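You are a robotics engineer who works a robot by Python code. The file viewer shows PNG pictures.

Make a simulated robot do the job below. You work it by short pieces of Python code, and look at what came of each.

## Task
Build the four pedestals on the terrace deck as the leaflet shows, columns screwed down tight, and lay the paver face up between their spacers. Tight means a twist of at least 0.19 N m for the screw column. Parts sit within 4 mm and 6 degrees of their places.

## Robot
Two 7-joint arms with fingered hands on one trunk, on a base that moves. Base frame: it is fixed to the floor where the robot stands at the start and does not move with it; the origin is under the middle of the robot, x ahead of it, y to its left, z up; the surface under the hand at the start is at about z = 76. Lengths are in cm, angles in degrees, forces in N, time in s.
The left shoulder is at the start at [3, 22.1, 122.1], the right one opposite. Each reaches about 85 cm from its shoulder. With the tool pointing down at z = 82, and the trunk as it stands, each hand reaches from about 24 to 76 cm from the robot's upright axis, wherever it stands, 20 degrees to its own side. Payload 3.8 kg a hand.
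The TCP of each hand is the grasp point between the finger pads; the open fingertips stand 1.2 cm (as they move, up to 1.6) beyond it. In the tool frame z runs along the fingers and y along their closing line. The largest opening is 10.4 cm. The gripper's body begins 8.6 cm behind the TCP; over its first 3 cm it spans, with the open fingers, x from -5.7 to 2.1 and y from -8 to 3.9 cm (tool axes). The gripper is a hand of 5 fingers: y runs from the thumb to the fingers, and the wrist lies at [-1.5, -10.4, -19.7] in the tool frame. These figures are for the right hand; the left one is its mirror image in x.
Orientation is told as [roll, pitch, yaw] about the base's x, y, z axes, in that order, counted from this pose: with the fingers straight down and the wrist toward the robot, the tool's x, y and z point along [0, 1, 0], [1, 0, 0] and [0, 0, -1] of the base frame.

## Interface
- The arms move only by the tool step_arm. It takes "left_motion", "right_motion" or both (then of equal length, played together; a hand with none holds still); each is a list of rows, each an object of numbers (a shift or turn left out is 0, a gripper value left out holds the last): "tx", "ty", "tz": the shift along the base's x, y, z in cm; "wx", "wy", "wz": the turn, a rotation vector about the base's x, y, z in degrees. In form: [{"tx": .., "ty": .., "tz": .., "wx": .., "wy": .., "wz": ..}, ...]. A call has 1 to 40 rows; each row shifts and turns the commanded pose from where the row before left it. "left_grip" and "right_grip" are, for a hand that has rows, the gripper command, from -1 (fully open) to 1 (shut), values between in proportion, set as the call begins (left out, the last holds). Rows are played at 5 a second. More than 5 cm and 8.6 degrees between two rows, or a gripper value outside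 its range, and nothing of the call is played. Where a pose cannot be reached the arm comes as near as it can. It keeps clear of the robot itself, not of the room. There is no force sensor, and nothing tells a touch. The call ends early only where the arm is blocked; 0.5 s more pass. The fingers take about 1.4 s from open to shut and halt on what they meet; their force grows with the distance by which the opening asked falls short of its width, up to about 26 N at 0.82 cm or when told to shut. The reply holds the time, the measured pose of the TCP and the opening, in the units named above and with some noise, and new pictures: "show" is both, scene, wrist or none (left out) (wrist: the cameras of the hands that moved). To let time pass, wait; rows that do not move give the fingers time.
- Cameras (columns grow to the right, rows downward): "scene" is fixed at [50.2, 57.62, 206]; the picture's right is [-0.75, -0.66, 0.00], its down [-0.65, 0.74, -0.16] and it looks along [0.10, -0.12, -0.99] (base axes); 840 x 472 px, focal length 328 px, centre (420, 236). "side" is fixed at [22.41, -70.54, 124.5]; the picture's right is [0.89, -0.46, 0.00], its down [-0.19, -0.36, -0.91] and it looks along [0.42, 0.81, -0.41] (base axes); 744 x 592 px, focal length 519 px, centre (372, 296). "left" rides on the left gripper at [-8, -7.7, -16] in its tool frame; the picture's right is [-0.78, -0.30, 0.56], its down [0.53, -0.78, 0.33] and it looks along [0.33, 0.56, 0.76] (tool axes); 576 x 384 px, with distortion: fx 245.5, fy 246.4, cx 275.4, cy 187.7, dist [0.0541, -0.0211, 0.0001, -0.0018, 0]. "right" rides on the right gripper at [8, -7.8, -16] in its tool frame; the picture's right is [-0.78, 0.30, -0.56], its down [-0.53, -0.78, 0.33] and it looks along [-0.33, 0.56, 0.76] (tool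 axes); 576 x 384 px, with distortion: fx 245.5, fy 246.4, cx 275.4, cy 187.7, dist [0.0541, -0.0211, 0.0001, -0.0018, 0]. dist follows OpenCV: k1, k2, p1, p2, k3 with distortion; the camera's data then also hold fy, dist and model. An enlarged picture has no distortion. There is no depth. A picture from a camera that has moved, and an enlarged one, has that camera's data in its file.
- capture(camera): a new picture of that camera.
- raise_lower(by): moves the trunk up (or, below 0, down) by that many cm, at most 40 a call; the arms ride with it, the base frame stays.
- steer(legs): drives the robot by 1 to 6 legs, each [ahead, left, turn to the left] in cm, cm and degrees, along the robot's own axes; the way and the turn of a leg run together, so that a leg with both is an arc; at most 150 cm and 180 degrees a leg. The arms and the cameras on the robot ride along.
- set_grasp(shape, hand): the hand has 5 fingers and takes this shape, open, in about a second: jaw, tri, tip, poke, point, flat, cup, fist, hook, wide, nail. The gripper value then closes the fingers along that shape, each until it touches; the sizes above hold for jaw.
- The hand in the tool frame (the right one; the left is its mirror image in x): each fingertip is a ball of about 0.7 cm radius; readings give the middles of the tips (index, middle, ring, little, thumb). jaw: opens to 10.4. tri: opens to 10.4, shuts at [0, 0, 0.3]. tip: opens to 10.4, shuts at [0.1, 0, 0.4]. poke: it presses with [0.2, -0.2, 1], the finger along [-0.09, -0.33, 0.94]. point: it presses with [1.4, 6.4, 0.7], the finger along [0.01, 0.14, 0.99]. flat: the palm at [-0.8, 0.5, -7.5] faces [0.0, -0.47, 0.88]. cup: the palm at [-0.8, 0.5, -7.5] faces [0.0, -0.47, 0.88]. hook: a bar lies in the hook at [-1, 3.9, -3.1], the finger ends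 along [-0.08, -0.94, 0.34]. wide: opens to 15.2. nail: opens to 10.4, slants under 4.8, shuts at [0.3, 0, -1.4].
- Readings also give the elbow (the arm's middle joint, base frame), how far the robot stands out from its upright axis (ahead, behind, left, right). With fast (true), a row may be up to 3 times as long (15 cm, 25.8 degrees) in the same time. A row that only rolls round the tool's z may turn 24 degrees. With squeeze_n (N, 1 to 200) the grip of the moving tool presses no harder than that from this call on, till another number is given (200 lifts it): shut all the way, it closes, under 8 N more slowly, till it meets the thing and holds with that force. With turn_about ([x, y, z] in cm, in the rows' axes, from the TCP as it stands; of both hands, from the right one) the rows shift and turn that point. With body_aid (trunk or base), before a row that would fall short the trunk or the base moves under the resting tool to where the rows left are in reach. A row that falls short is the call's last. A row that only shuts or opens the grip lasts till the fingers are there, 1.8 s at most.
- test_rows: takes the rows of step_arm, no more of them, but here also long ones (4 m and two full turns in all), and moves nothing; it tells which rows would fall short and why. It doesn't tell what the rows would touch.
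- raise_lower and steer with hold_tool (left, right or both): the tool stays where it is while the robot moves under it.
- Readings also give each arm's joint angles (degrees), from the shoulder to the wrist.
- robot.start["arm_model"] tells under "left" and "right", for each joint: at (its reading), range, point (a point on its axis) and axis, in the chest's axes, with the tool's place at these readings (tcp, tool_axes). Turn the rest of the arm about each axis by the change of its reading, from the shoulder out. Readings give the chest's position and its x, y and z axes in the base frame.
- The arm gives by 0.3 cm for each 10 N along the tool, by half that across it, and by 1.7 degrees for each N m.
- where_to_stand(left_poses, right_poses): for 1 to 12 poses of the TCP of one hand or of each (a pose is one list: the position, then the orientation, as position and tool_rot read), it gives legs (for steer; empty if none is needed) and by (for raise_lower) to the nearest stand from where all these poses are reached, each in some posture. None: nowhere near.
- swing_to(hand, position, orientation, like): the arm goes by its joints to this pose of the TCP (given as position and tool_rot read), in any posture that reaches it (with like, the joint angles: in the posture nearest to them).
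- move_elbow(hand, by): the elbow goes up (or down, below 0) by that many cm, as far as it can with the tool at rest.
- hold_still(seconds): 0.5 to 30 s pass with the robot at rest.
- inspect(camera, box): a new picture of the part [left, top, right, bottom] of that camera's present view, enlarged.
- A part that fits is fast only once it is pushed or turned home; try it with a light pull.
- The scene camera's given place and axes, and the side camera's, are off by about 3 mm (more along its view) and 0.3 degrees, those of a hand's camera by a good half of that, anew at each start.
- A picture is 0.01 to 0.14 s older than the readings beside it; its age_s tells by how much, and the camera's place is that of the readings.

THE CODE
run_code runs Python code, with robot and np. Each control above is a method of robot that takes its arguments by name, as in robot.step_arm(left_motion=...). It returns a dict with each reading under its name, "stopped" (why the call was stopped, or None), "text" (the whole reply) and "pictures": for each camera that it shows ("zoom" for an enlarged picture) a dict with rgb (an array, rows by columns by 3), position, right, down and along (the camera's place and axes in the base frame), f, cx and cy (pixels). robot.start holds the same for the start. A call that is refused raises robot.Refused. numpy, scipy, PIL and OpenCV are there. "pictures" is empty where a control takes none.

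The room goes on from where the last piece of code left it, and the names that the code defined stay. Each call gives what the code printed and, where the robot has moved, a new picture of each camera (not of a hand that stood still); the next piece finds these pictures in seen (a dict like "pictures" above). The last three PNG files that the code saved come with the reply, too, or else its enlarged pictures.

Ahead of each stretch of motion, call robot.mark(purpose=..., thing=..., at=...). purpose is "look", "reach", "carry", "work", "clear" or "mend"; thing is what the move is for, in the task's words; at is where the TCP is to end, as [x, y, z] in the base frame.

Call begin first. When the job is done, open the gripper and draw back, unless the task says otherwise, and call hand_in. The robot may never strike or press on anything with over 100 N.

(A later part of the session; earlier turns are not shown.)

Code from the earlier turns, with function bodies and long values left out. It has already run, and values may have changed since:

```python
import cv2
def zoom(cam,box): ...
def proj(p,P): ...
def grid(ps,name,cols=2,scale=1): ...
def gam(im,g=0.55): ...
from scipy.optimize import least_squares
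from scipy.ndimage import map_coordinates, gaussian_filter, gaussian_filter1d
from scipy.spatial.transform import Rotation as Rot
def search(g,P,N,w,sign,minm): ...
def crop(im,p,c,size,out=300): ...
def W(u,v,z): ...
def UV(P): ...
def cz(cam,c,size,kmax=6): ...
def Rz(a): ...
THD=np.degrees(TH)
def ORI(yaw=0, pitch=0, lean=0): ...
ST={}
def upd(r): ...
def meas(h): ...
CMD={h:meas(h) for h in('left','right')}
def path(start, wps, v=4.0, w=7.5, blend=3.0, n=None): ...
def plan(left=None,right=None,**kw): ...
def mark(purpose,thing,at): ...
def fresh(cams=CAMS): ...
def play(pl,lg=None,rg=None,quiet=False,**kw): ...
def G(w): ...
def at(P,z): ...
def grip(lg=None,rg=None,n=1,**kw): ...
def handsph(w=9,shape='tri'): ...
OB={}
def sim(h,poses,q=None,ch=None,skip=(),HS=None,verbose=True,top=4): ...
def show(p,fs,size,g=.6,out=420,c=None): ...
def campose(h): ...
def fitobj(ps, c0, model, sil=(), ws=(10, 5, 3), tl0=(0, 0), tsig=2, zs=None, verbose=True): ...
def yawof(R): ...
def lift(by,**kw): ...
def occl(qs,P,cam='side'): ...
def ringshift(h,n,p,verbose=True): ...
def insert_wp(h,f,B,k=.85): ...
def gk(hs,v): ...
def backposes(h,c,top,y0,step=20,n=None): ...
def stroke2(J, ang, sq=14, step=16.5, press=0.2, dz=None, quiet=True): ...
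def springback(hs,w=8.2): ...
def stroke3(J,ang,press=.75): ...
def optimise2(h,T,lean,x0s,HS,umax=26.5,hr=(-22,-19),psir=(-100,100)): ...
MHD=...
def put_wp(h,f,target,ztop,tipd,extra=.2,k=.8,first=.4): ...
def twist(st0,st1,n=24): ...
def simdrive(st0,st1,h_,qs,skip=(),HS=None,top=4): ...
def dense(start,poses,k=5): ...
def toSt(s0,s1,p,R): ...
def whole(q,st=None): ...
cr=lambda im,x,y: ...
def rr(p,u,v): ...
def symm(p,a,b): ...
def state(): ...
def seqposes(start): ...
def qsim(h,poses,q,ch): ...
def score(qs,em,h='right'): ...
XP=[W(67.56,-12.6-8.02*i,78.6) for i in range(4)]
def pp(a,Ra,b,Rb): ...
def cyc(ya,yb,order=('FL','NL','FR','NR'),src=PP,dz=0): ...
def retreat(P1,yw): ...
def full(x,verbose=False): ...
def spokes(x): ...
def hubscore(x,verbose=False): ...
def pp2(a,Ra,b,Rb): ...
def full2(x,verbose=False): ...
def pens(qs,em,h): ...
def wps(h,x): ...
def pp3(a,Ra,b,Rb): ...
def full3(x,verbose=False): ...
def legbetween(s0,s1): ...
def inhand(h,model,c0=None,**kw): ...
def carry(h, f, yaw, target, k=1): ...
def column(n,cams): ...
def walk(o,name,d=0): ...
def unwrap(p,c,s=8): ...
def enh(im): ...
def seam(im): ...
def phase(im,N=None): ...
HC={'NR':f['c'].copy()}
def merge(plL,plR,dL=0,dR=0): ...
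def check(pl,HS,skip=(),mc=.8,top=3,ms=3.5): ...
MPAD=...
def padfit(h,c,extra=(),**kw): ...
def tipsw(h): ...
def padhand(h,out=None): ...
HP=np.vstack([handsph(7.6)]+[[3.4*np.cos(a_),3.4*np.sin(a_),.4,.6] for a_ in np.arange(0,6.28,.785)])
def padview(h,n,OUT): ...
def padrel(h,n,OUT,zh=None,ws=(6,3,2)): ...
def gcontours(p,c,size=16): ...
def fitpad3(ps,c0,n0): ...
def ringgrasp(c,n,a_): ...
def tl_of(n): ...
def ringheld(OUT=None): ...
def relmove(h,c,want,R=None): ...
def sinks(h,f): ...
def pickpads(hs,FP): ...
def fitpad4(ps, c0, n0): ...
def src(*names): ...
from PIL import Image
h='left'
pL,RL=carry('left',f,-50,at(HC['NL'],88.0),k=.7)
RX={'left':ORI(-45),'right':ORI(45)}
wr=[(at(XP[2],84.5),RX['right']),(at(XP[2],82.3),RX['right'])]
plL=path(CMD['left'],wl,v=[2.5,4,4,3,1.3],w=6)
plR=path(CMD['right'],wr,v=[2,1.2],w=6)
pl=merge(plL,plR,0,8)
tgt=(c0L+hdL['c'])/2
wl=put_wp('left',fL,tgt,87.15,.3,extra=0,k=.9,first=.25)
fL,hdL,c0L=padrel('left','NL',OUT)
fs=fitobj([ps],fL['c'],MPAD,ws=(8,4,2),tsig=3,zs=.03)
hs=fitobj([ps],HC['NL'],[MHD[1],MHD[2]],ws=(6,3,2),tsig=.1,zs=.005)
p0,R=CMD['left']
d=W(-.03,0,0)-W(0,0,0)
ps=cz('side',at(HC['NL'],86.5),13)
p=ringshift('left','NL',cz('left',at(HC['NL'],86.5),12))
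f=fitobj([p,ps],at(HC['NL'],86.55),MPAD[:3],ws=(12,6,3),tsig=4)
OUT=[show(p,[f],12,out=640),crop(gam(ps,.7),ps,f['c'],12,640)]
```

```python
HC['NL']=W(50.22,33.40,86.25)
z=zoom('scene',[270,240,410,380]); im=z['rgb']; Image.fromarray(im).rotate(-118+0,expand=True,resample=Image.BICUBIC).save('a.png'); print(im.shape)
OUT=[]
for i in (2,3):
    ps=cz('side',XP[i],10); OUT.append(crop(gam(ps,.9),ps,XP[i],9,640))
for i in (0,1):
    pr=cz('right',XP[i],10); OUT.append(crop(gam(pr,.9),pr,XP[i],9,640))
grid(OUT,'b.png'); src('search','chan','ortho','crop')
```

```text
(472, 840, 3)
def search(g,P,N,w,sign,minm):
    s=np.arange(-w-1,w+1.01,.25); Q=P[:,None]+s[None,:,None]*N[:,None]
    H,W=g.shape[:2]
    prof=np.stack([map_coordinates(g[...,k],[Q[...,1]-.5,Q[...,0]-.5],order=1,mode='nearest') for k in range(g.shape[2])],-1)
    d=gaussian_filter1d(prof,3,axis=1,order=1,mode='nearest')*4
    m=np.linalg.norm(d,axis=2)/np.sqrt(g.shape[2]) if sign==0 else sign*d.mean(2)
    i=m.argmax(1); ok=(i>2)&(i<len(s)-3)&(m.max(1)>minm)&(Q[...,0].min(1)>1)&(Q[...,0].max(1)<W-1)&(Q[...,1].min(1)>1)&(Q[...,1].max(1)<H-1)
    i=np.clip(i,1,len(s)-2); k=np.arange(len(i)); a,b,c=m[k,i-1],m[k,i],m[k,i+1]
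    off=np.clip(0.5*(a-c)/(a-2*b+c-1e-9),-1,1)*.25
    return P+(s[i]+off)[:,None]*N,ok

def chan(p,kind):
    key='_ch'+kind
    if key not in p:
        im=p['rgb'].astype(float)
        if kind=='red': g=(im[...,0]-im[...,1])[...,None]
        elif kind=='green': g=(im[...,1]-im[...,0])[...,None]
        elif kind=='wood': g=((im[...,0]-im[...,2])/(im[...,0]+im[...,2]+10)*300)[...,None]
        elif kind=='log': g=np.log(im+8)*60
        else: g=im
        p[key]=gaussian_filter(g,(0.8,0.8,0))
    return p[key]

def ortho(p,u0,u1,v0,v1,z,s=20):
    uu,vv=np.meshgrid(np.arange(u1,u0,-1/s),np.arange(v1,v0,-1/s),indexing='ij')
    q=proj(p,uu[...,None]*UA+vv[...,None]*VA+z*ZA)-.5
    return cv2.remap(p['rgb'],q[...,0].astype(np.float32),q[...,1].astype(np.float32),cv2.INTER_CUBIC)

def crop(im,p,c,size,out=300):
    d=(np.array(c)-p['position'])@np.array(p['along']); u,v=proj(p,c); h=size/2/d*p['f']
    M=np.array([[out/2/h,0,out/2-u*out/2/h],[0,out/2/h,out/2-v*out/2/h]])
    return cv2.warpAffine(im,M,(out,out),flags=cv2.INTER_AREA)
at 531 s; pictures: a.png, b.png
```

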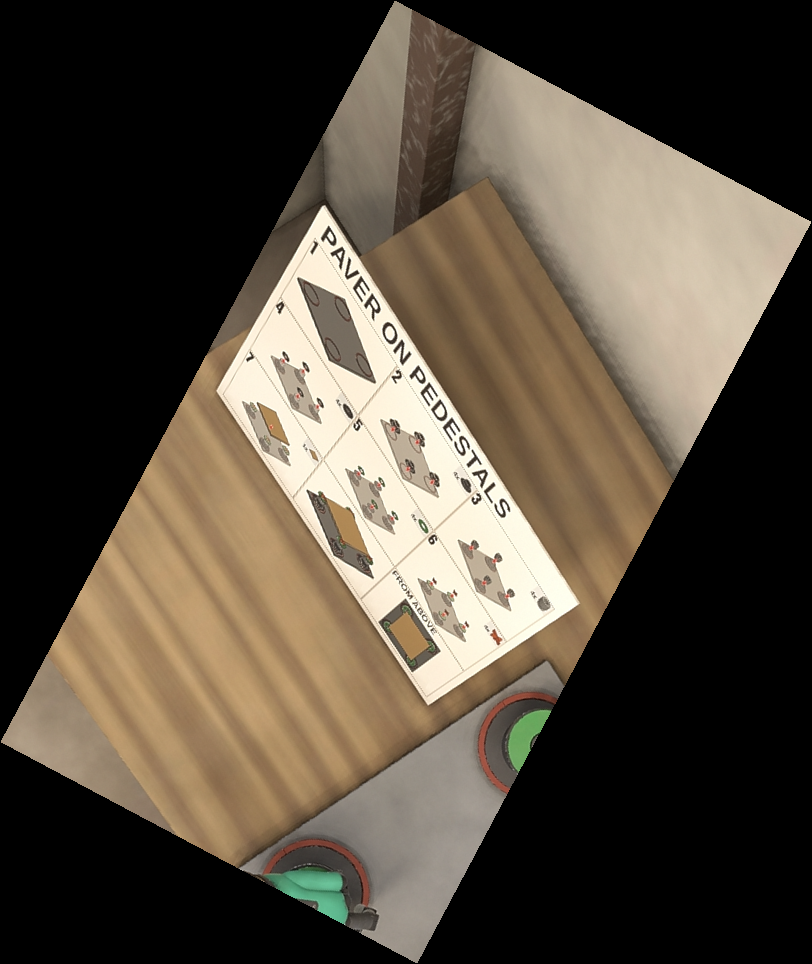

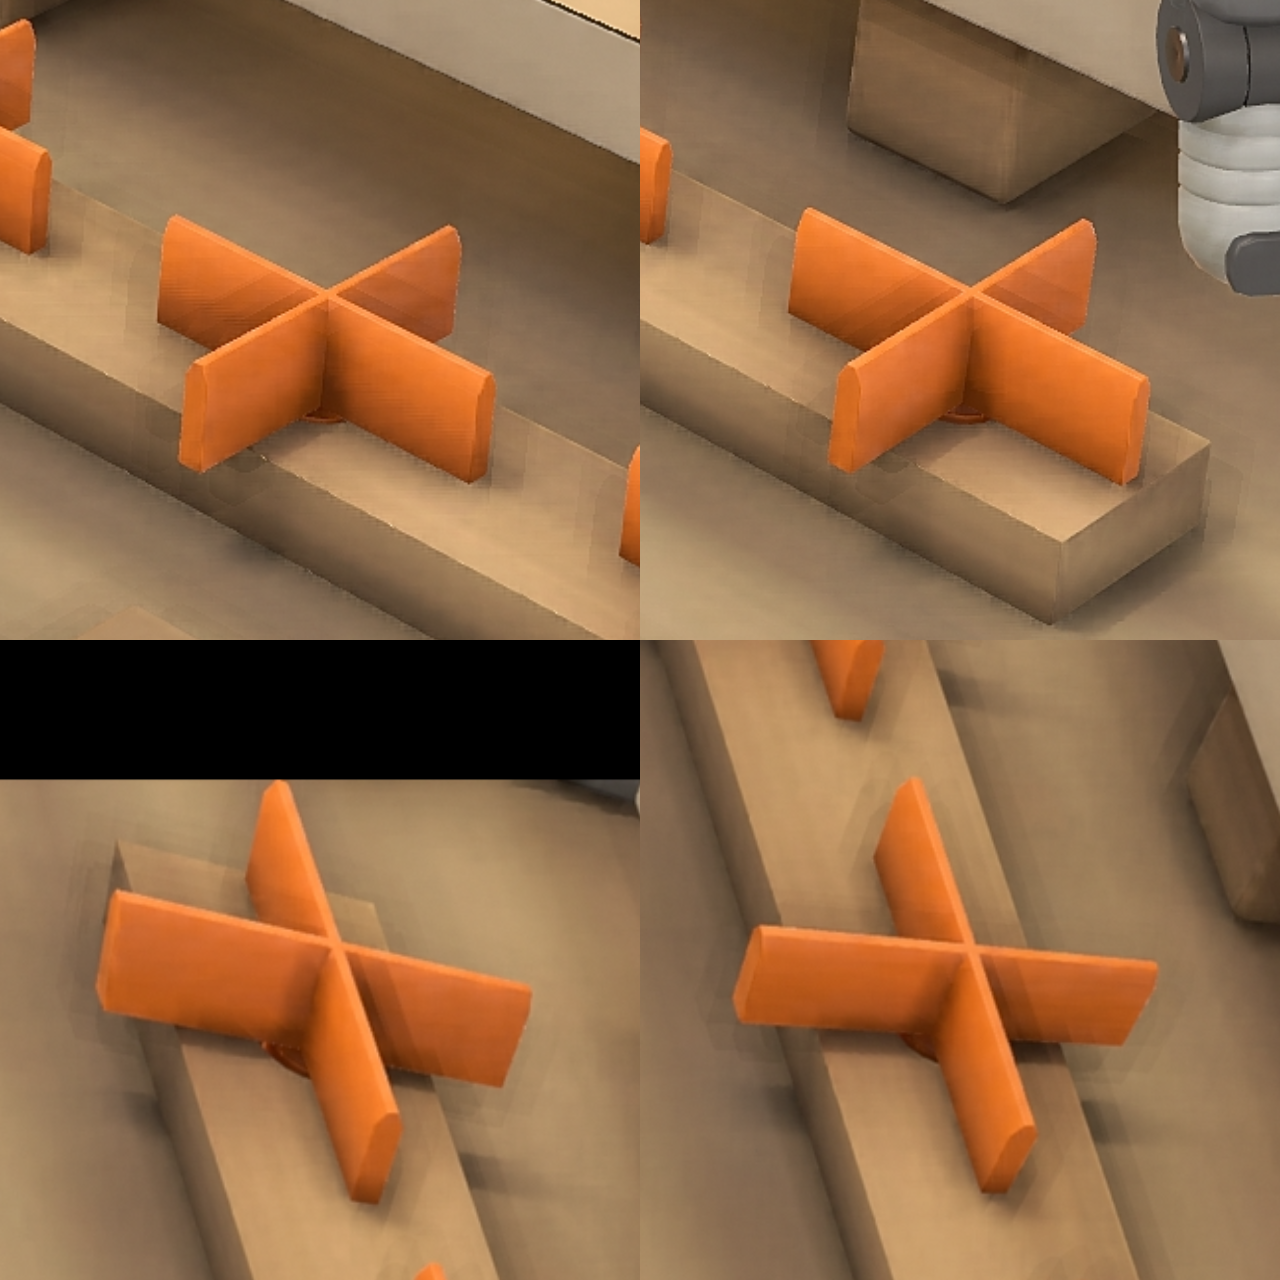

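```python
from scipy.spatial import ConvexHull
XD=dict(L=2.8,h=1.6,t=.2,c=.3,tt=.08)
def xverts(D):
    pr=[(-D['t'],0),(D['t'],0),(D['t'],D['h']-D['c']),(D['tt'],D['h']),(-D['tt'],D['h']),(-D['t'],D['h']-D['c'])]
    A=np.array([(s*D['L'],y,z) for s in(-1,1) for y,z in pr]); return np.vstack([A,A[:,[1,0,2]]])
def xR(x): return Rot.from_rotvec([x[3],x[4],0]).as_matrix()@Rz(THD+np.degrees(x[5]))
def orange(p):
    if '_chor' not in p:
        im=p['rgb'].astype(float); p['_chor']=gaussian_filter(((im[...,0]-im[...,1])/(im[...,0]+im[...,1]+10)*300)[...,None],(.8,.8,0))
    return p['_chor']
def xfit(ps,c0,yaw0=0,tl0=(0,0),ws=(12,6,3),tsig=3,zs=None,dims=False,verbose=True):
    keys=['L','h','t','c','tt']; x=np.r_[c0,tl0,np.radians(yaw0),[XD[k] for k in keys] if dims else []].astype(float)
    def V(x): 
        D=dict(zip(keys,x[6:])) if dims else XD
        return xverts(D)@xR(x).T+x[:3]
    for w in ws:
        E=[]
        for p in ps:
            Q=proj(p,V(x)); Hs=[ConvexHull(Q[:12]),ConvexHull(Q[12:])]; I=[];J=[];S=[];N=[]
            for k,Hh in enumerate(Hs):
                for (i,j),eq in zip(Hh.simplices,Hh.equations):
                    i+=12*k; j+=12*k; l=np.linalg.norm(Q[i]-Q[j]); n=int(l/5)
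                    for s in (np.arange(n)+.5)/max(n,1):
                        q=Q[i]*(1-s)+Q[j]*s
                        if (Hs[1-k].equations@np.r_[q,1]).max()>4: I.append(i);J.append(j);S.append(s);N.append(eq[:2])
            I,J,S,N=map(np.array,(I,J,S,N)); P=Q[I]*(1-S[:,None])+Q[J]*S[:,None]
            q,ok=search(orange(p),P,N,w,-1,3.0); E.append((p,I[ok],J[ok],S[ok],q[ok],N[ok]))
        def pix(x):
            Vx=V(x); o=[]
            for p,I,J,S,q,N in E:
                Q=proj(p,Vx); o.append(((Q[I]*(1-S[:,None])+Q[J]*S[:,None]-q)*N).sum(1))
            return np.concatenate(o)
        fs=max(w/5,.8)
        def res(x):
            r=pix(x)/fs; r=np.sign(r)*np.sqrt(np.log1p(r*r)); return np.r_[r,(x[3:5]-np.array(tl0))/np.radians(tsig),(x[2]-c0[2])/(zs or 100)]
        x=least_squares(res,x).x
    r=pix(x); R=xR(x)
    f=dict(c=x[:3],tl=x[3:5],yaw=np.degrees(x[5]),R=R,ax=R[:,2],V=V(x),n=int((abs(r)<1.5).sum()),N=len(r))
    if verbose: print('cross',UV(x[:3]).round(2),'tilt',np.degrees(UV([x[3],x[4],0]))[:2].round(1),'yaw %.1f'%f['yaw'],'inl',f['n'],f['N'],dict(zip(keys,x[6:].round(2))) if dims else '')
    return f
def xshow(p,f,size=9,out=480,g=.9,c=None):
    c=f['c']+[0,0,.5] if c is None else c; im=crop(gam(p,g).copy(),p,c,size,out); d=(c-p['position'])@np.array(p['along']); uv=proj(p,c); k=out/(size/d*p['f'])
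    Q=(proj(p,f['V'])-uv)*k+out/2
    for a in(Q[:12],Q[12:]):
        for i,j in ConvexHull(a).simplices:
            for s in np.linspace(0,1,max(2,int(np.linalg.norm(a[i]-a[j])/7))): cv2.circle(im,tuple(int(v) for v in a[i]*(1-s)+a[j]*s),1,(0,255,255),-1)
    return im
OUT=[]; XF={}
for i in range(4):
    ps=cz('side',XP[i],10); pr=cz('right',XP[i],10); c0=at(XP[i],77.5)
    a=xfit([ps],c0,ws=(25,12,6),tsig=.1,zs=.02,verbose=False); b=xfit([pr],c0,ws=(25,12,6),tsig=.1,zs=.02,verbose=False)
    print(UV(a['c']),UV(b['c']))
    XF[i]=xfit([ps,pr],(a['c']+b['c'])/2,ws=(10,6,4,3),tsig=.1,dims=True)
    if i>1: OUT+=[xshow(ps,XF[i]),xshow(pr,XF[i])]
grid(OUT,'a.png')
```

```text
[ 67.54 -12.83  77.5 ] [ 67.61 -12.87  77.5 ]
cross [ 67.66 -12.75  77.36] tilt [-0. -0.] yaw 0.4 inl 206 220 {'L': np.float64(2.8), 'h': np.float64(1.66), 't': np.float64(0.19), 'c': np.float64(0.29), 'tt': np.float64(0.12)}
[ 67.44 -20.85  77.5 ] [ 67.52 -20.84  77.5 ]
cross [ 67.55 -20.78  77.39] tilt [-0. -0.] yaw -0.0 inl 215 240 {'L': np.float64(2.8), 'h': np.float64(1.68), 't': np.float64(0.19), 'c': np.float64(0.28), 'tt': np.float64(0.1)}
[ 67.44 -28.82  77.5 ] [ 67.53 -28.8   77.51]
cross [ 67.56 -28.76  77.39] tilt [-0.1 -0.1] yaw 0.0 inl 244 257 {'L': np.float64(2.79), 'h': np.float64(1.67), 't': np.float64(0.2), 'c': np.float64(0.32), 'tt': np.float64(0.11)}
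[ 67.52 -36.82  77.5 ] [ 67.63 -36.76  77.52]
cross [ 67.64 -36.76  77.4 ] tilt [-0.  -0.1] yaw -0.2 inl 251 274 {'L': np.float64(2.79), 'h': np.float64(1.72), 't': np.float64(0.19), 'c': np.float64(0.11), 'tt': np.float64(-68.98)}
at 531 s; pictures: a.png
```

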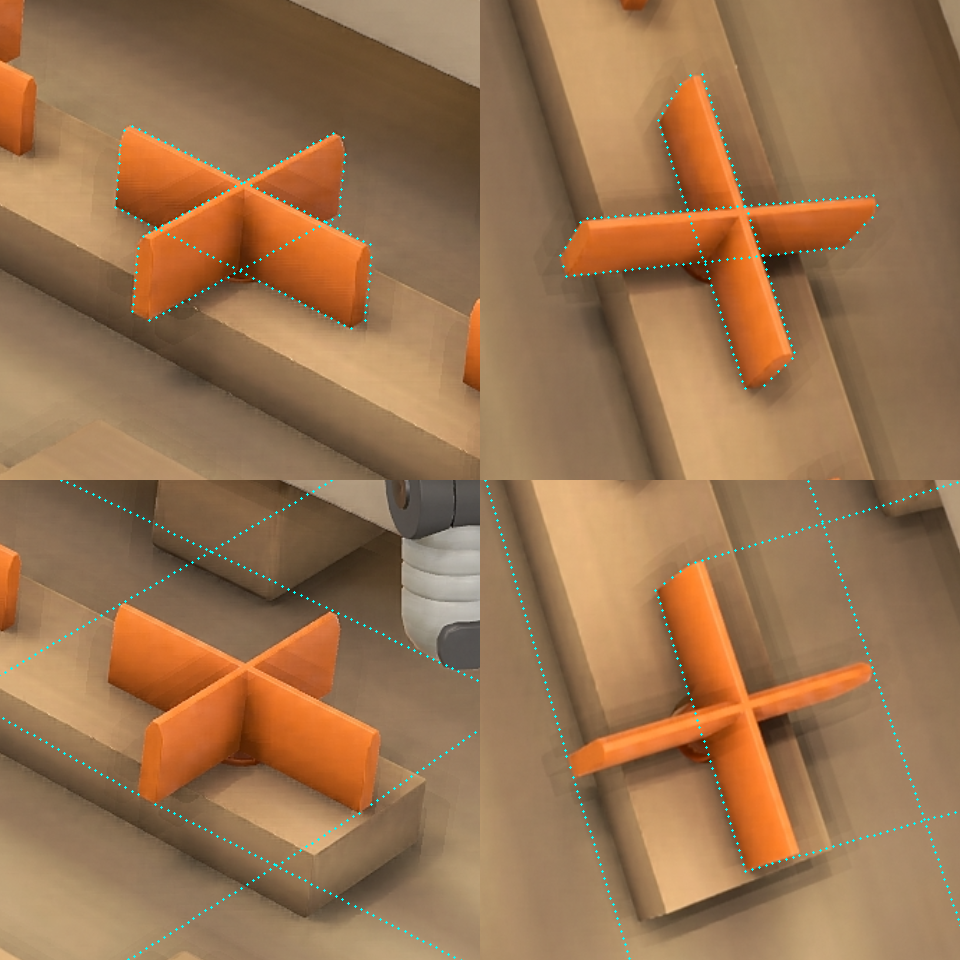

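```python
XD.update(L=2.8,h=1.69,t=.195,c=.3,tt=.1)
XB=[W(67.6,v,77.39) for v in(-12.76,-20.77,-28.76,-36.76)]
wl=[(CMD['left'][0]+[0,0,3],None),(W(60,22,90.5),None),(W(66,-4,89.5),RX['left']),(at(XB[0],85.5),RX['left'])]
wr=[(at(XB[2],85.5),RX['right'])]
pl=merge(path(CMD['left'],wl,v=[2.2,4.3,4.3,3],w=7),path(CMD['right'],wr,v=2.5,w=7),0,4)
ok=check(pl,{'left':handsph(9.2,'tri'),'right':handsph(9.7,'tri')},mc=.2)
print(ok)
# the grasp itself
import copy
sv=dict(CMD); qL,qR=check.QS['left'][-1],check.QS['right'][-1]
for h_,q_,i in(('left',qL,0),('right',qR,2)):
    sim(h_,dense((at(XB[i],85.5),RX[h_]),[(at(XB[i],78.65),RX[h_])],8),q=q_,HS=handsph(3.6,'tip'),skip=('x%d'%(i+1),),top=5)
```

```text
left err 0.0 q [ 68.  18. -79.  87.  48. -56.  27.] margin 17 j4 el [ 46.  25. 106.] [('NL', (0.3, 37, 0)), ('paver', (3.1, 37, 31)), ('x2', (5.7, 33, 31))]
right err 0.0 q [ 72.  66. -84.  97.  92. -40. -21.] margin 46 j4 el [ 33. -51. 114.] [('paver', (3.0, 37, 18)), ('x3', (5.4, 33, 14)), ('x4', (5.4, 33, 0))]
rows 16 arms apart 4.4 j6max [-32, -40]
True
left err 0.0 q [ 63.  16. -82.  80.  44. -48.  26.] margin 38 j2 el [ 45.  24. 104.] [('paver', (-0.5, 43, 7)), ('x2', (1.8, 32, 7)), ('table', (6.7, 27, 7)), ('deck', (6.8, 27, 7)), ('x3', (9.4, 32, 7))]
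right err 0.0 q [ 66.  62. -87.  90.  92. -33. -26.] margin 47 j4 el [ 34. -50. 111.] [('paver', (-0.5, 43, 7)), ('x2', (2.1, 32, 7)), ('x4', (2.8, 29, 6)), ('table', (6.7, 27, 7)), ('x1', (9.7, 32, 7))]
at 531 s; pictures: none, as the robot has not moved
```

```python
HT=handsph(3.4,'tip')
for ln in(8,14,20):
    RXt={'left':ORI(-45,0,-ln),'right':ORI(45,0,ln)}; print('lean',ln)
    for h_,i,n in(('left',0,'FL'),('right',2,'FR'),('left',1,'NL'),('right',3,'NR')):
        R=RXt[h_]; st=(at(XB[i],85.5),R); q_=sim(h_,dense(CMD[h_],path(CMD[h_],[(at(CMD[h_][0],91),None),st]),2),HS=HT,verbose=False)
        q_=sim(h_,dense(st,[(at(XB[i],78.65),R)],8),q=q_,HS=HT,skip=('x%d'%(i+1),),top=2)
        q_=sim(h_,dense(st,path(st,[(at(XB[i],90),R),((at(XB[i],91)+at(HC[n],91))/2+(W(4,0,0)-W(0,0,0)),R),(at(HC[n],90.5),R),(at(HC[n],87.8),R)]),2),q=q_,HS=HT,top=2)
```

```text
lean 8
left err 0.0 q [ 61.  14. -82.  82.  33. -54.  29.] margin 37 j2 el [ 45.  23. 103.] [('paver', (0.2, 43, 7)), ('x2', (1.6, 32, 7))]
left err 0.0 q [ 66.  50. -59.  58.  93. -55. -51.] margin 39 j2 el [ 40.  39. 111.] [('FL', (0.1, 33, 29)), ('FR', (3.0, 33, 12))]
right err 0.0 q [ 66.  63. -88.  96.  73. -30. -12.] margin 41 j4 el [ 33. -50. 112.] [('paver', (0.2, 43, 7)), ('x2', (1.9, 32, 7))]
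right err 0.0 q [ 81.   5. -86.  53.  66. -47.   4.] margin 28 j2 el [ 48. -25. 112.] [('FR', (0.1, 33, 23)), ('paver', (5.6, 33, 0))]
left err 0.0 q [ 63.  -2. -83.  66.  32. -53.  30.] margin 21 j2 el [ 45.  15. 104.] [('paver', (0.2, 43, 7)), ('x3', (1.6, 32, 7))]
left err 0.0 q [ 55. 112. -81. 129. 103. -23. -43.] margin 9 j4 el [ 15.  47. 125.] [('NL', (0.1, 33, 35)), ('paver', (5.6, 33, 0))]
right err 0.0 q [ 64.  69. -86.  89.  94. -29. -37.] margin 48 j4 el [ 31. -52. 113.] [('paver', (0.2, 43, 7)), ('x3', (1.8, 32, 7))]
right err 0.0 q [ 69.  27. -92. 127.  29. -77.  54.] margin 13 j4 el [ 44. -36. 107.] [('NR', (0.1, 33, 27)), ('paver', (5.6, 33, 0))]
lean 14
left err 0.0 q [ 61.  12. -83.  82.  26. -58.  31.] margin 35 j2 el [ 45.  22. 103.] [('paver', (0.7, 43, 7)), ('x2', (1.4, 32, 7))]
left err 0.0 q [ 65.  53. -62.  65.  88. -49. -47.] margin 37 j2 el [ 38.  41. 111.] [('FL', (-0.0, 33, 29)), ('FR', (2.9, 33, 12))]
right err 0.0 q [ 65.  64. -88. 100.  57. -30.  -1.] margin 37 j4 el [ 33. -50. 112.] [('paver', (0.7, 43, 7)), ('x2', (1.7, 32, 7))]
right err 0.0 q [ 80.   5. -86.  57.  56. -49.   9.] margin 28 j2 el [ 48. -25. 112.] [('FR', (-0.0, 33, 23)), ('paver', (5.5, 33, 0))]
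left err 0.0 q [ 62.  -3. -85.  66.  26. -57.  32.] margin 19 j2 el [ 45.  14. 104.] [('paver', (0.7, 43, 7)), ('x3', (1.4, 32, 7))]
left err 0.0 q [ 50. 114. -79. 133.  86. -16. -29.] margin 5 j4 el [ 15.  47. 126.] [('NL', (-0.0, 33, 35)), ('paver', (5.5, 33, 0))]
right err 0.0 q [ 65.  70. -88.  94.  79. -25. -26.] margin 43 j4 el [ 30. -52. 113.] [('paver', (0.7, 43, 7)), ('x3', (1.7, 32, 7))]
right err 0.0 q [ 68.  24. -92. 127.  24. -83.  52.] margin 12 j4 el [ 44. -35. 106.] [('NR', (-0.0, 33, 27)), ('paver', (5.5, 33, 0))]
lean 20
left err 0.0 q [ 60.  11. -85.  83.  19. -61.  33.] margin 33 j2 el [ 45.  21. 103.] [('paver', (1.1, 43, 7)), ('x2', (1.3, 32, 7))]
left err 0.0 q [ 65.  57. -66.  72.  82. -43. -42.] margin 35 j2 el [ 37.  42. 111.] [('FL', (-0.1, 33, 29)), ('FR', (2.9, 33, 12))]
right err 0.0 q [ 63.  64. -88. 103.  41. -31.  10.] margin 33 j4 el [ 32. -50. 111.] [('paver', (1.1, 43, 7)), ('x2', (1.5, 32, 7))]
right err 0.0 q [ 79.   5. -86.  59.  47. -51.  13.] margin 27 j2 el [ 48. -25. 111.] [('FR', (-0.1, 33, 23)), ('paver', (5.4, 33, 0))]
left err 0.0 q [ 62.  -5. -86.  65.  20. -60.  34.] margin 17 j2 el [ 45.  13. 104.] [('paver', (1.1, 43, 7)), ('x3', (1.3, 32, 7))]
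left err 0.0 q [ 50. 115. -81. 136.  56. -14.  -5.] margin 2 j4 el [ 15.  47. 126.] [('NL', (-0.1, 33, 35)), ('paver', (5.4, 33, 0))]
right err 0.0 q [ 63.  71. -88.  98.  60. -23. -11.] margin 39 j4 el [ 30. -52. 113.] [('paver', (1.1, 43, 7)), ('x3', (1.5, 32, 7))]
right err 0.0 q [ 66.  21. -93. 126.  19. -89.  50.] margin 12 j4 el [ 44. -33. 105.] [('NR', (-0.1, 33, 27)), ('paver', (5.4, 33, 0))]
at 531 s; pictures: none, as the robot has not moved
```

```python
OUT=[]
for h_,cam in(('right','side'),('left','side'),('right','scene')):
    p0,R=meas(h_); c=p0+R@[-1,1,-4]; p=cz(cam,c,20); im=crop(gam(p,.7).copy(),p,c,18,640); d=(c-p['position'])@np.array(p['along']); uv=proj(p,c); k=640/(18/d*p['f'])
    S=handsph(9.6,'tri')
    for s in S[11:]:
        P=p0+R@(s[:3]*[1 if h_=='right' else -1,1,1]); q=(proj(p,P)-uv)*k+320; r=s[3]/((P-p['position'])@np.array(p['along']))*p['f']*k
        cv2.circle(im,(int(q[0]),int(q[1])),int(r),(255,255,0),1)
    OUT.append(im)
grid(OUT,'a.png')
```

```text
at 531 s; pictures: a.png
```

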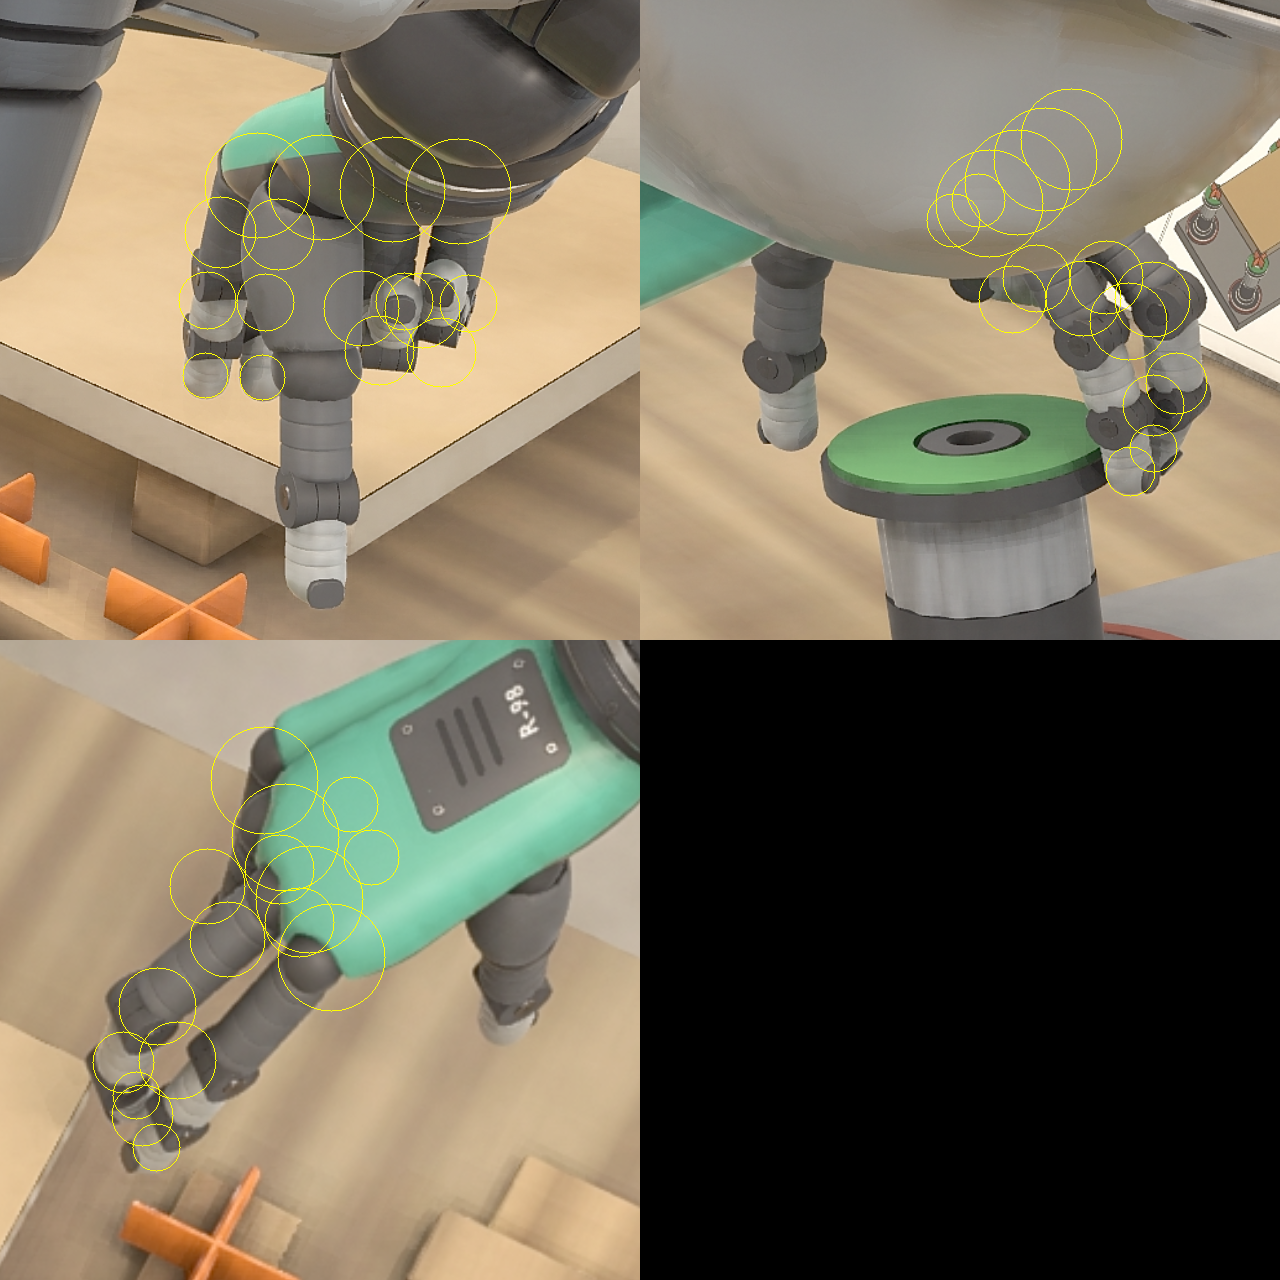

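```python
RX={'left':ORI(-45,0,-5),'right':ORI(45,0,5)}
mark('reach','spacer cross',at(XB[0],78.7))
upd(robot.set_grasp(shape='tip',hand='right'))
wl=[(CMD['left'][0]+[0,0,3],None),(W(60,22,90.5),None),(W(66,-4,89.5),RX['left']),(at(XB[0],85),RX['left'])]
wr=[(at(XB[2],84.5),RX['right']),(at(XB[2],82),RX['right'])]
pl=merge(path(CMD['left'],wl,v=[2.2,4.3,4.3,3],w=7),path(CMD['right'],wr,v=[2,1.2],w=7),0,5)
assert check(pl,{'left':handsph(9.2,'tri'),'right':handsph(3.6,'tip')},mc=.2)
play(pl,rg=G(3.6))
upd(robot.set_grasp(shape='tip',hand='left')); fresh(); OUT=[]; XF={}
for h_,i in(('left',0),('right',2)):
    p=cz(h_,XB[i]+[0,0,.8],10); XF[h_]=xfit([p],XB[i],ws=(20,10,5,3),tsig=.1,zs=.01); OUT.append(xshow(p,XF[h_],12,560)); print(ST[h_+'_fingertips'])
grid(OUT,'a.png')
```

```text
left err 0.0 q [ 67.  17. -80.  88.  41. -59.  29.] margin 17 j4 el [ 46.  24. 106.] [('NL', (0.3, 37, 0)), ('paver', (2.7, 37, 31)), ('x2', (5.1, 33, 31))]
right err 0.0 q [ 69.  65. -87.  98.  81. -34. -16.] margin 44 j4 el [ 33. -51. 113.] [('x3', (1.8, 33, 27)), ('paver', (3.1, 43, 27)), ('x2', (3.3, 33, 31))]
rows 16 arms apart 4.1 j6max [-32, -34]
left uv [ 67.62 -12.75  85.13] err [0.02 0.01 0.13] rot [0.49 0.35 0.29] open 8.9 elb [ 46.33  24.13 106.79] q [68.0, 16.8, -81.1, 87.6, 42.3, -58.7, 29.6]
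right uv [ 67.46 -28.79  82.06] err [-0.14 -0.03  0.06] rot [-0.07 -0.07 -0.21] open 3.55 elb [ 32.64 -50.82 113.2 ] q [69.8, 65.3, -87.9, 98.1, 80.5, -33.7, -15.5]
cross [ 67.64 -12.69  77.4 ] tilt [-0.1  0.1] yaw 0.3 inl 106 153 
[[0.01, 5.83, 0.18], [0.9, -0.39, -4.61], [2.57, -0.7, -5.61], [3.75, -0.78, -6.2], [-0.04, -5.9, 0.16]]
cross [ 67.48 -28.83  77.39] tilt [0.1 0. ] yaw 0.0 inl 119 139 
[[-0.03, 2.51, 0.42], [-0.89, -0.4, -4.69], [-2.56, -0.7, -5.57], [-3.59, -0.82, -6.25], [0.01, -2.61, 0.27]]
at 536 s; pictures: scene, right, left, side, a.png
```

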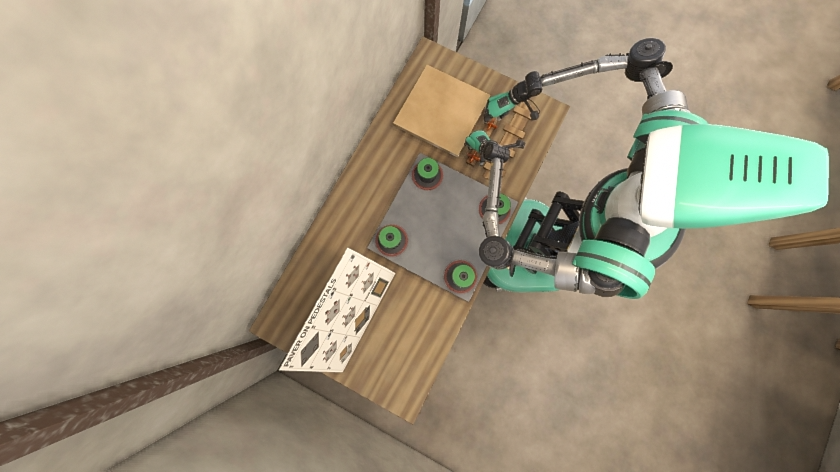

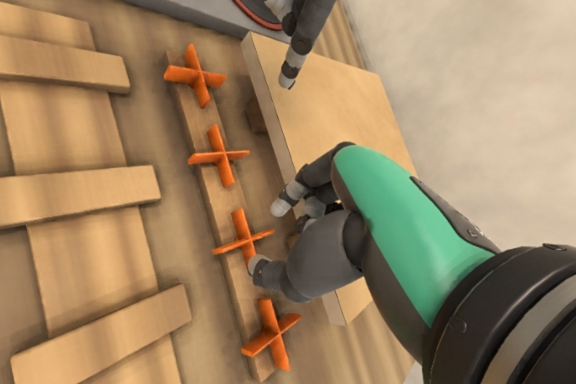

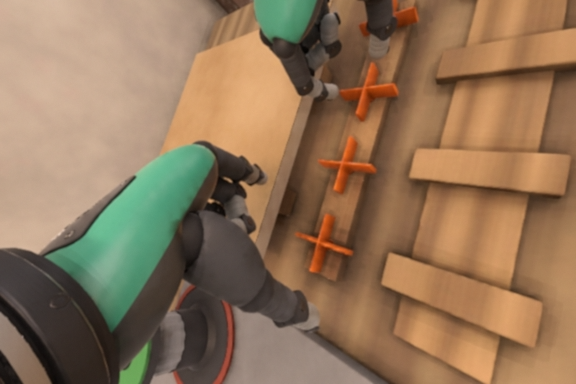

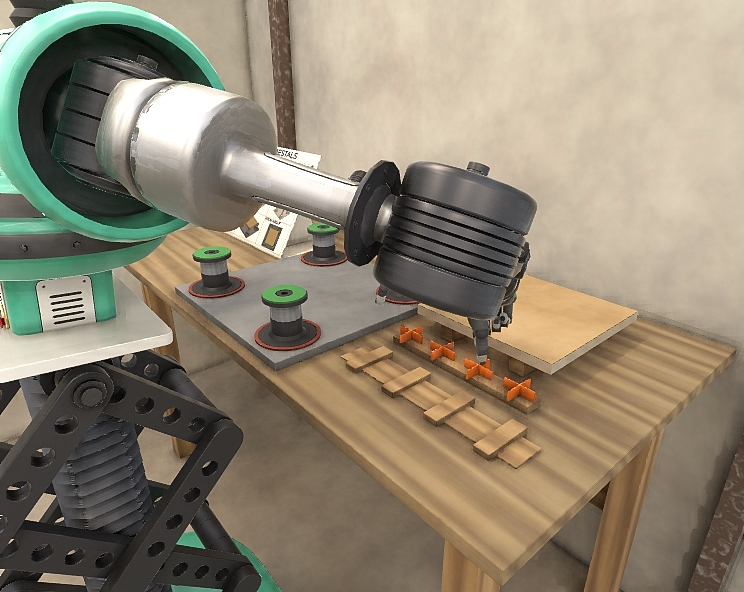

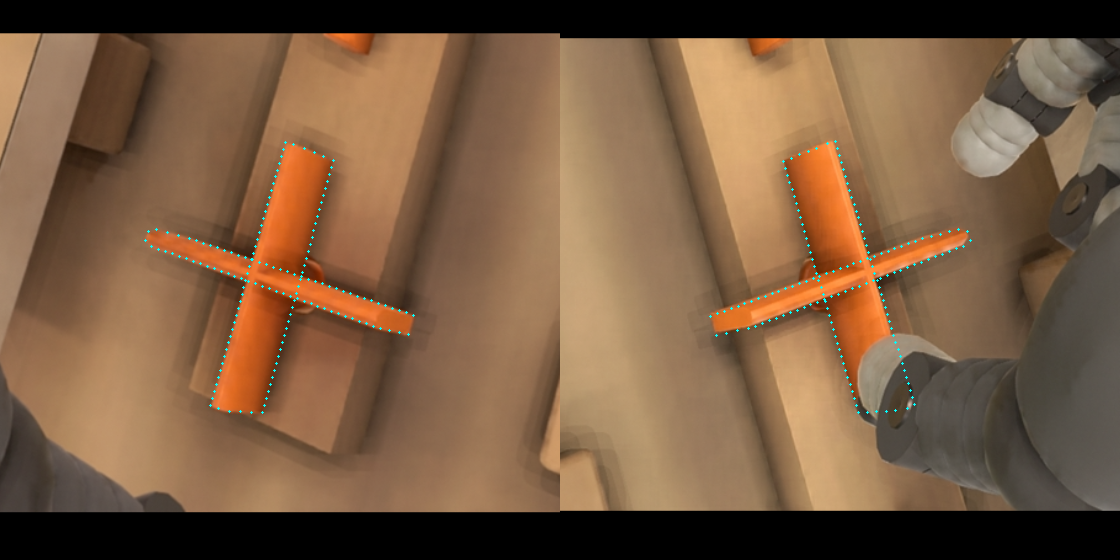

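```python
def xhand(h,OUT=None,c0=None,**kw):
    p0,R=campose(h); c0=p0+R@[0,0,.35]-[0,0,.85] if c0 is None else c0; p=cz(h,c0+[0,0,.8],9)
    f=xfit([p],c0,**{**dict(ws=(14,8,4,3),tsig=2,yaw0=yawof(R)-(45 if h=='right' else -45)),**kw}); ci=R.T@(f['c']+.85*f['ax']-p0); f['ci']=ci; f['p']=p
    print('  ',h,'in hand',ci.round(2),'open',ST[h+'_opening'],ST[h+'_fingertips'][0],ST[h+'_fingertips'][4])
    if OUT is not None: OUT.append(xshow(p,f,10,560))
    return f
gp={h_:relmove(h_,XF[h_]['c']+[0,0,.85],[0,0,.35],RX[h_]) for h_ in XF}; print({k:UV(v) for k,v in gp.items()})
plL=path(CMD['left'],[(at(gp['left'],83),None),(gp['left']+[0,0,1.5],None),(gp['left'],None)],v=[.8,1.4,.8],blend=0)
plR=path(CMD['right'],[(gp['right']+[0,0,1.5],None),(gp['right'],None)],v=[1.2,.8],blend=0)
play(merge(plL,plR,0,len(plL)-len(plR)),lg=G(3.6)); fresh(); OUT=[]
for h_ in XF: XF[h_]=xhand(h_,OUT,c0=XF[h_]['c'],tsig=.1,zs=.01)
for cam,h_ in(('left','right'),('right','left')):
    c=XF[h_]['c']+[0,0,2]; p=cz(cam,c,14); OUT.append(crop(gam(p,.8),p,c,14,560))
grid(OUT,'a.png')
```

```text
{'left': array([ 67.57, -12.94,  78.44]), 'right': array([ 67.52, -28.83,  78.58])}
left uv [ 67.57 -12.88  78.58] err [0.   0.06 0.14] rot [0.14 0.14 0.19] open 3.54 elb [ 44.83  23.24 104.04] q [62.3, 14.4, -83.3, 80.2, 37.2, -51.3, 29.2]
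right uv [ 67.3  -28.79  78.66] err [-0.22  0.04  0.08] rot [-0.14 -0.14 -0.11] open 3.55 elb [ 33.43 -50.1  112.23] q [66.5, 63.0, -88.6, 94.3, 80.0, -29.9, -17.1]
cross [ 67.55 -12.69  77.4 ] tilt [0.1 0. ] yaw 0.3 inl 107 142 
   left in hand [0.01 0.09 0.42] open 3.54 [0.07, 2.18, 0.37] [0.04, -2.51, 0.29]
cross [ 67.47 -28.83  77.4 ] tilt [-0.1  0. ] yaw -0.5 inl 113 148 
   right in hand [-0.07  0.1   0.5 ] open 3.55 [-0.03, 2.51, 0.42] [0.01, -2.61, 0.27]
at 538 s; pictures: scene, right, left, side, a.png
```

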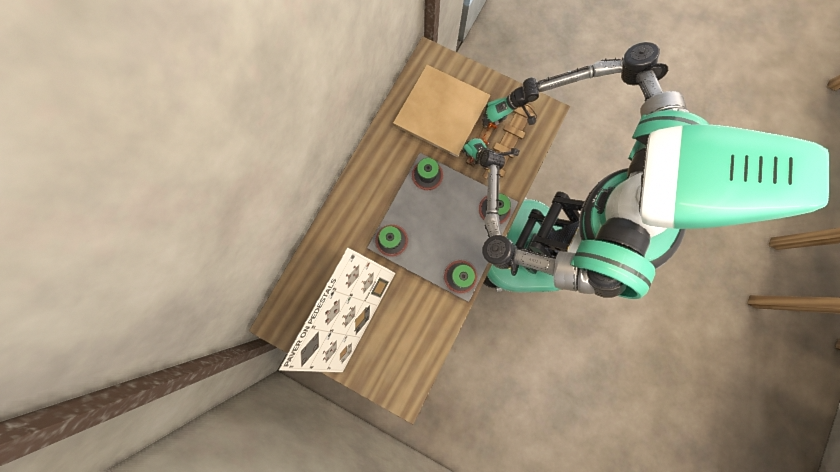

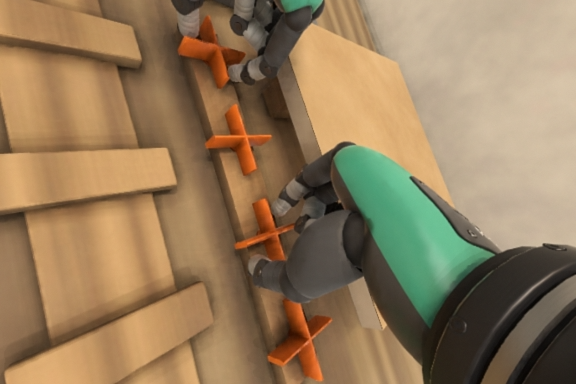

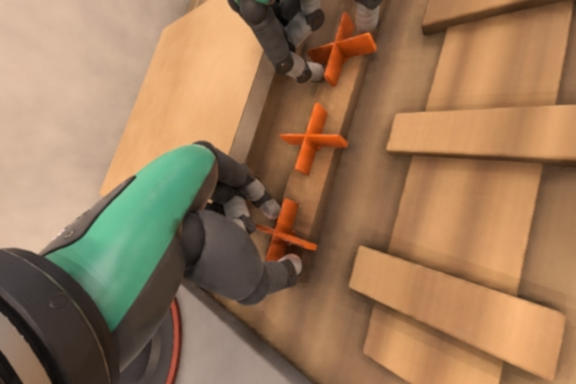

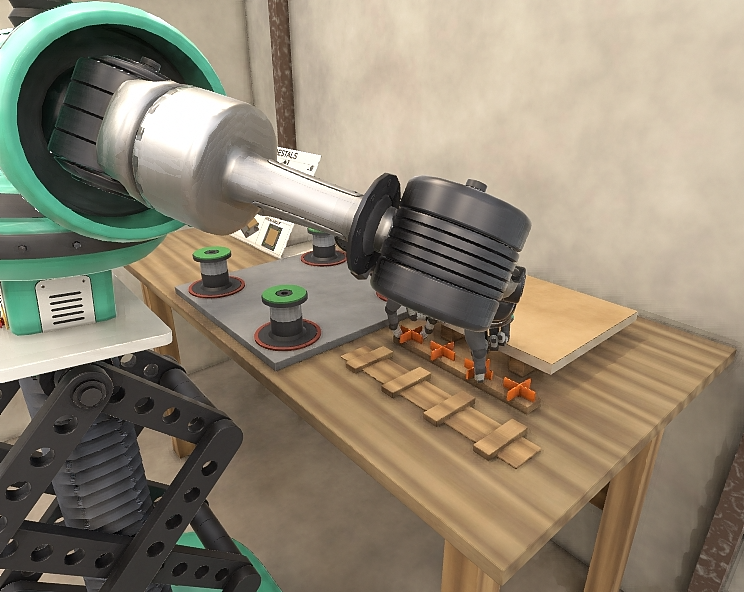

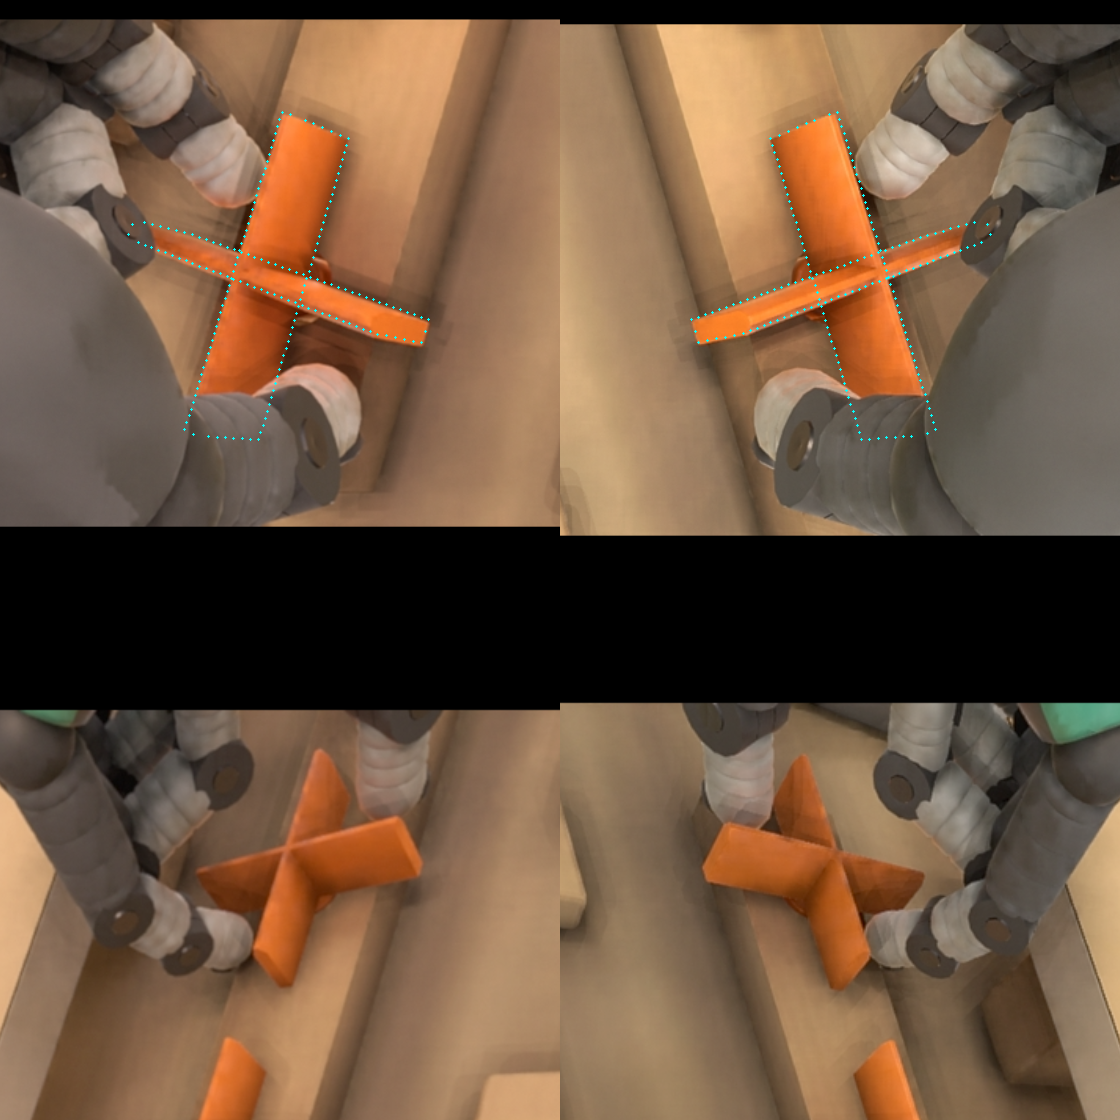

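```python
gp={h_:relmove(h_,XF[h_]['c']+[0,0,.85],[0,0,.38],RX[h_]) for h_ in XF}
play({h_:[(gp[h_],RX[h_])] for h_ in gp},quiet=True)
grip(lg=1,rg=1,squeeze_n=12); fresh(['left','right']); OUT=[]
for h_ in XF: XF[h_]=xhand(h_,OUT)
if all(.5<ST[h_+'_opening']<1.6 for h_ in XF):
    mark('carry','spacer cross',at(HC['FL'],87.8))
    play(plan(**{h_:[(CMD[h_][0]+[0,0,1.5],None),(CMD[h_][0]+[0,0,3.5],None)] for h_ in XF},v=[.6,1.2],blend=0)); fresh()
    OUT=[]
    for h_ in XF: XF[h_]=xhand(h_,OUT)
    for cam,h_ in(('left','right'),('right','left')):
        c=XF[h_]['c']+[0,0,0]; p=cz(cam,c,10); OUT.append(crop(gam(p,.8),p,c,10,560))
grid(OUT,'a.png')
```

```text
left uv [ 67.54 -12.84  78.63] err [-0.1   0.14  0.24] rot [0.42 0.28 0.29] open 2.58 elb [ 45.21  22.48 104.08] q [62.5, 14.0, -83.3, 79.6, 37.5, -51.7, 28.9]
right uv [ 67.45 -28.98  78.75] err [-0.19 -0.16  0.28] rot [-0.21  0.07 -0.11] open 1.25 elb [ 33.29 -50.09 111.83] q [66.6, 62.8, -88.6, 94.1, 80.0, -30.3, -17.1]
left tips [[0.03, 2.28, 0.42], [0.97, -0.38, -4.61], [2.46, -0.7, -5.52], [3.64, -0.82, -6.14], [0.07, -2.24, 0.33]]
right tips [[0.12, 1.54, 0.36], [-0.89, -0.4, -4.69], [-2.56, -0.7, -5.57], [-3.59, -0.82, -6.25], [-0.02, -1.84, 0.35]]
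cross [ 67.64 -12.72  77.41] tilt [0.6 1.6] yaw 0.7 inl 107 131 
   left in hand [0.06 0.07 0.51] open 2.58 [0.03, 2.28, 0.42] [0.07, -2.24, 0.33]
cross [ 67.57 -28.77  77.13] tilt [-0.4  0.1] yaw 1.5 inl 101 125 
   right in hand [-0.09  0.21  0.77] open 1.25 [0.12, 1.54, 0.36] [-0.02, -1.84, 0.35]
at 540 s; pictures: scene, right, left, side, a.png
```

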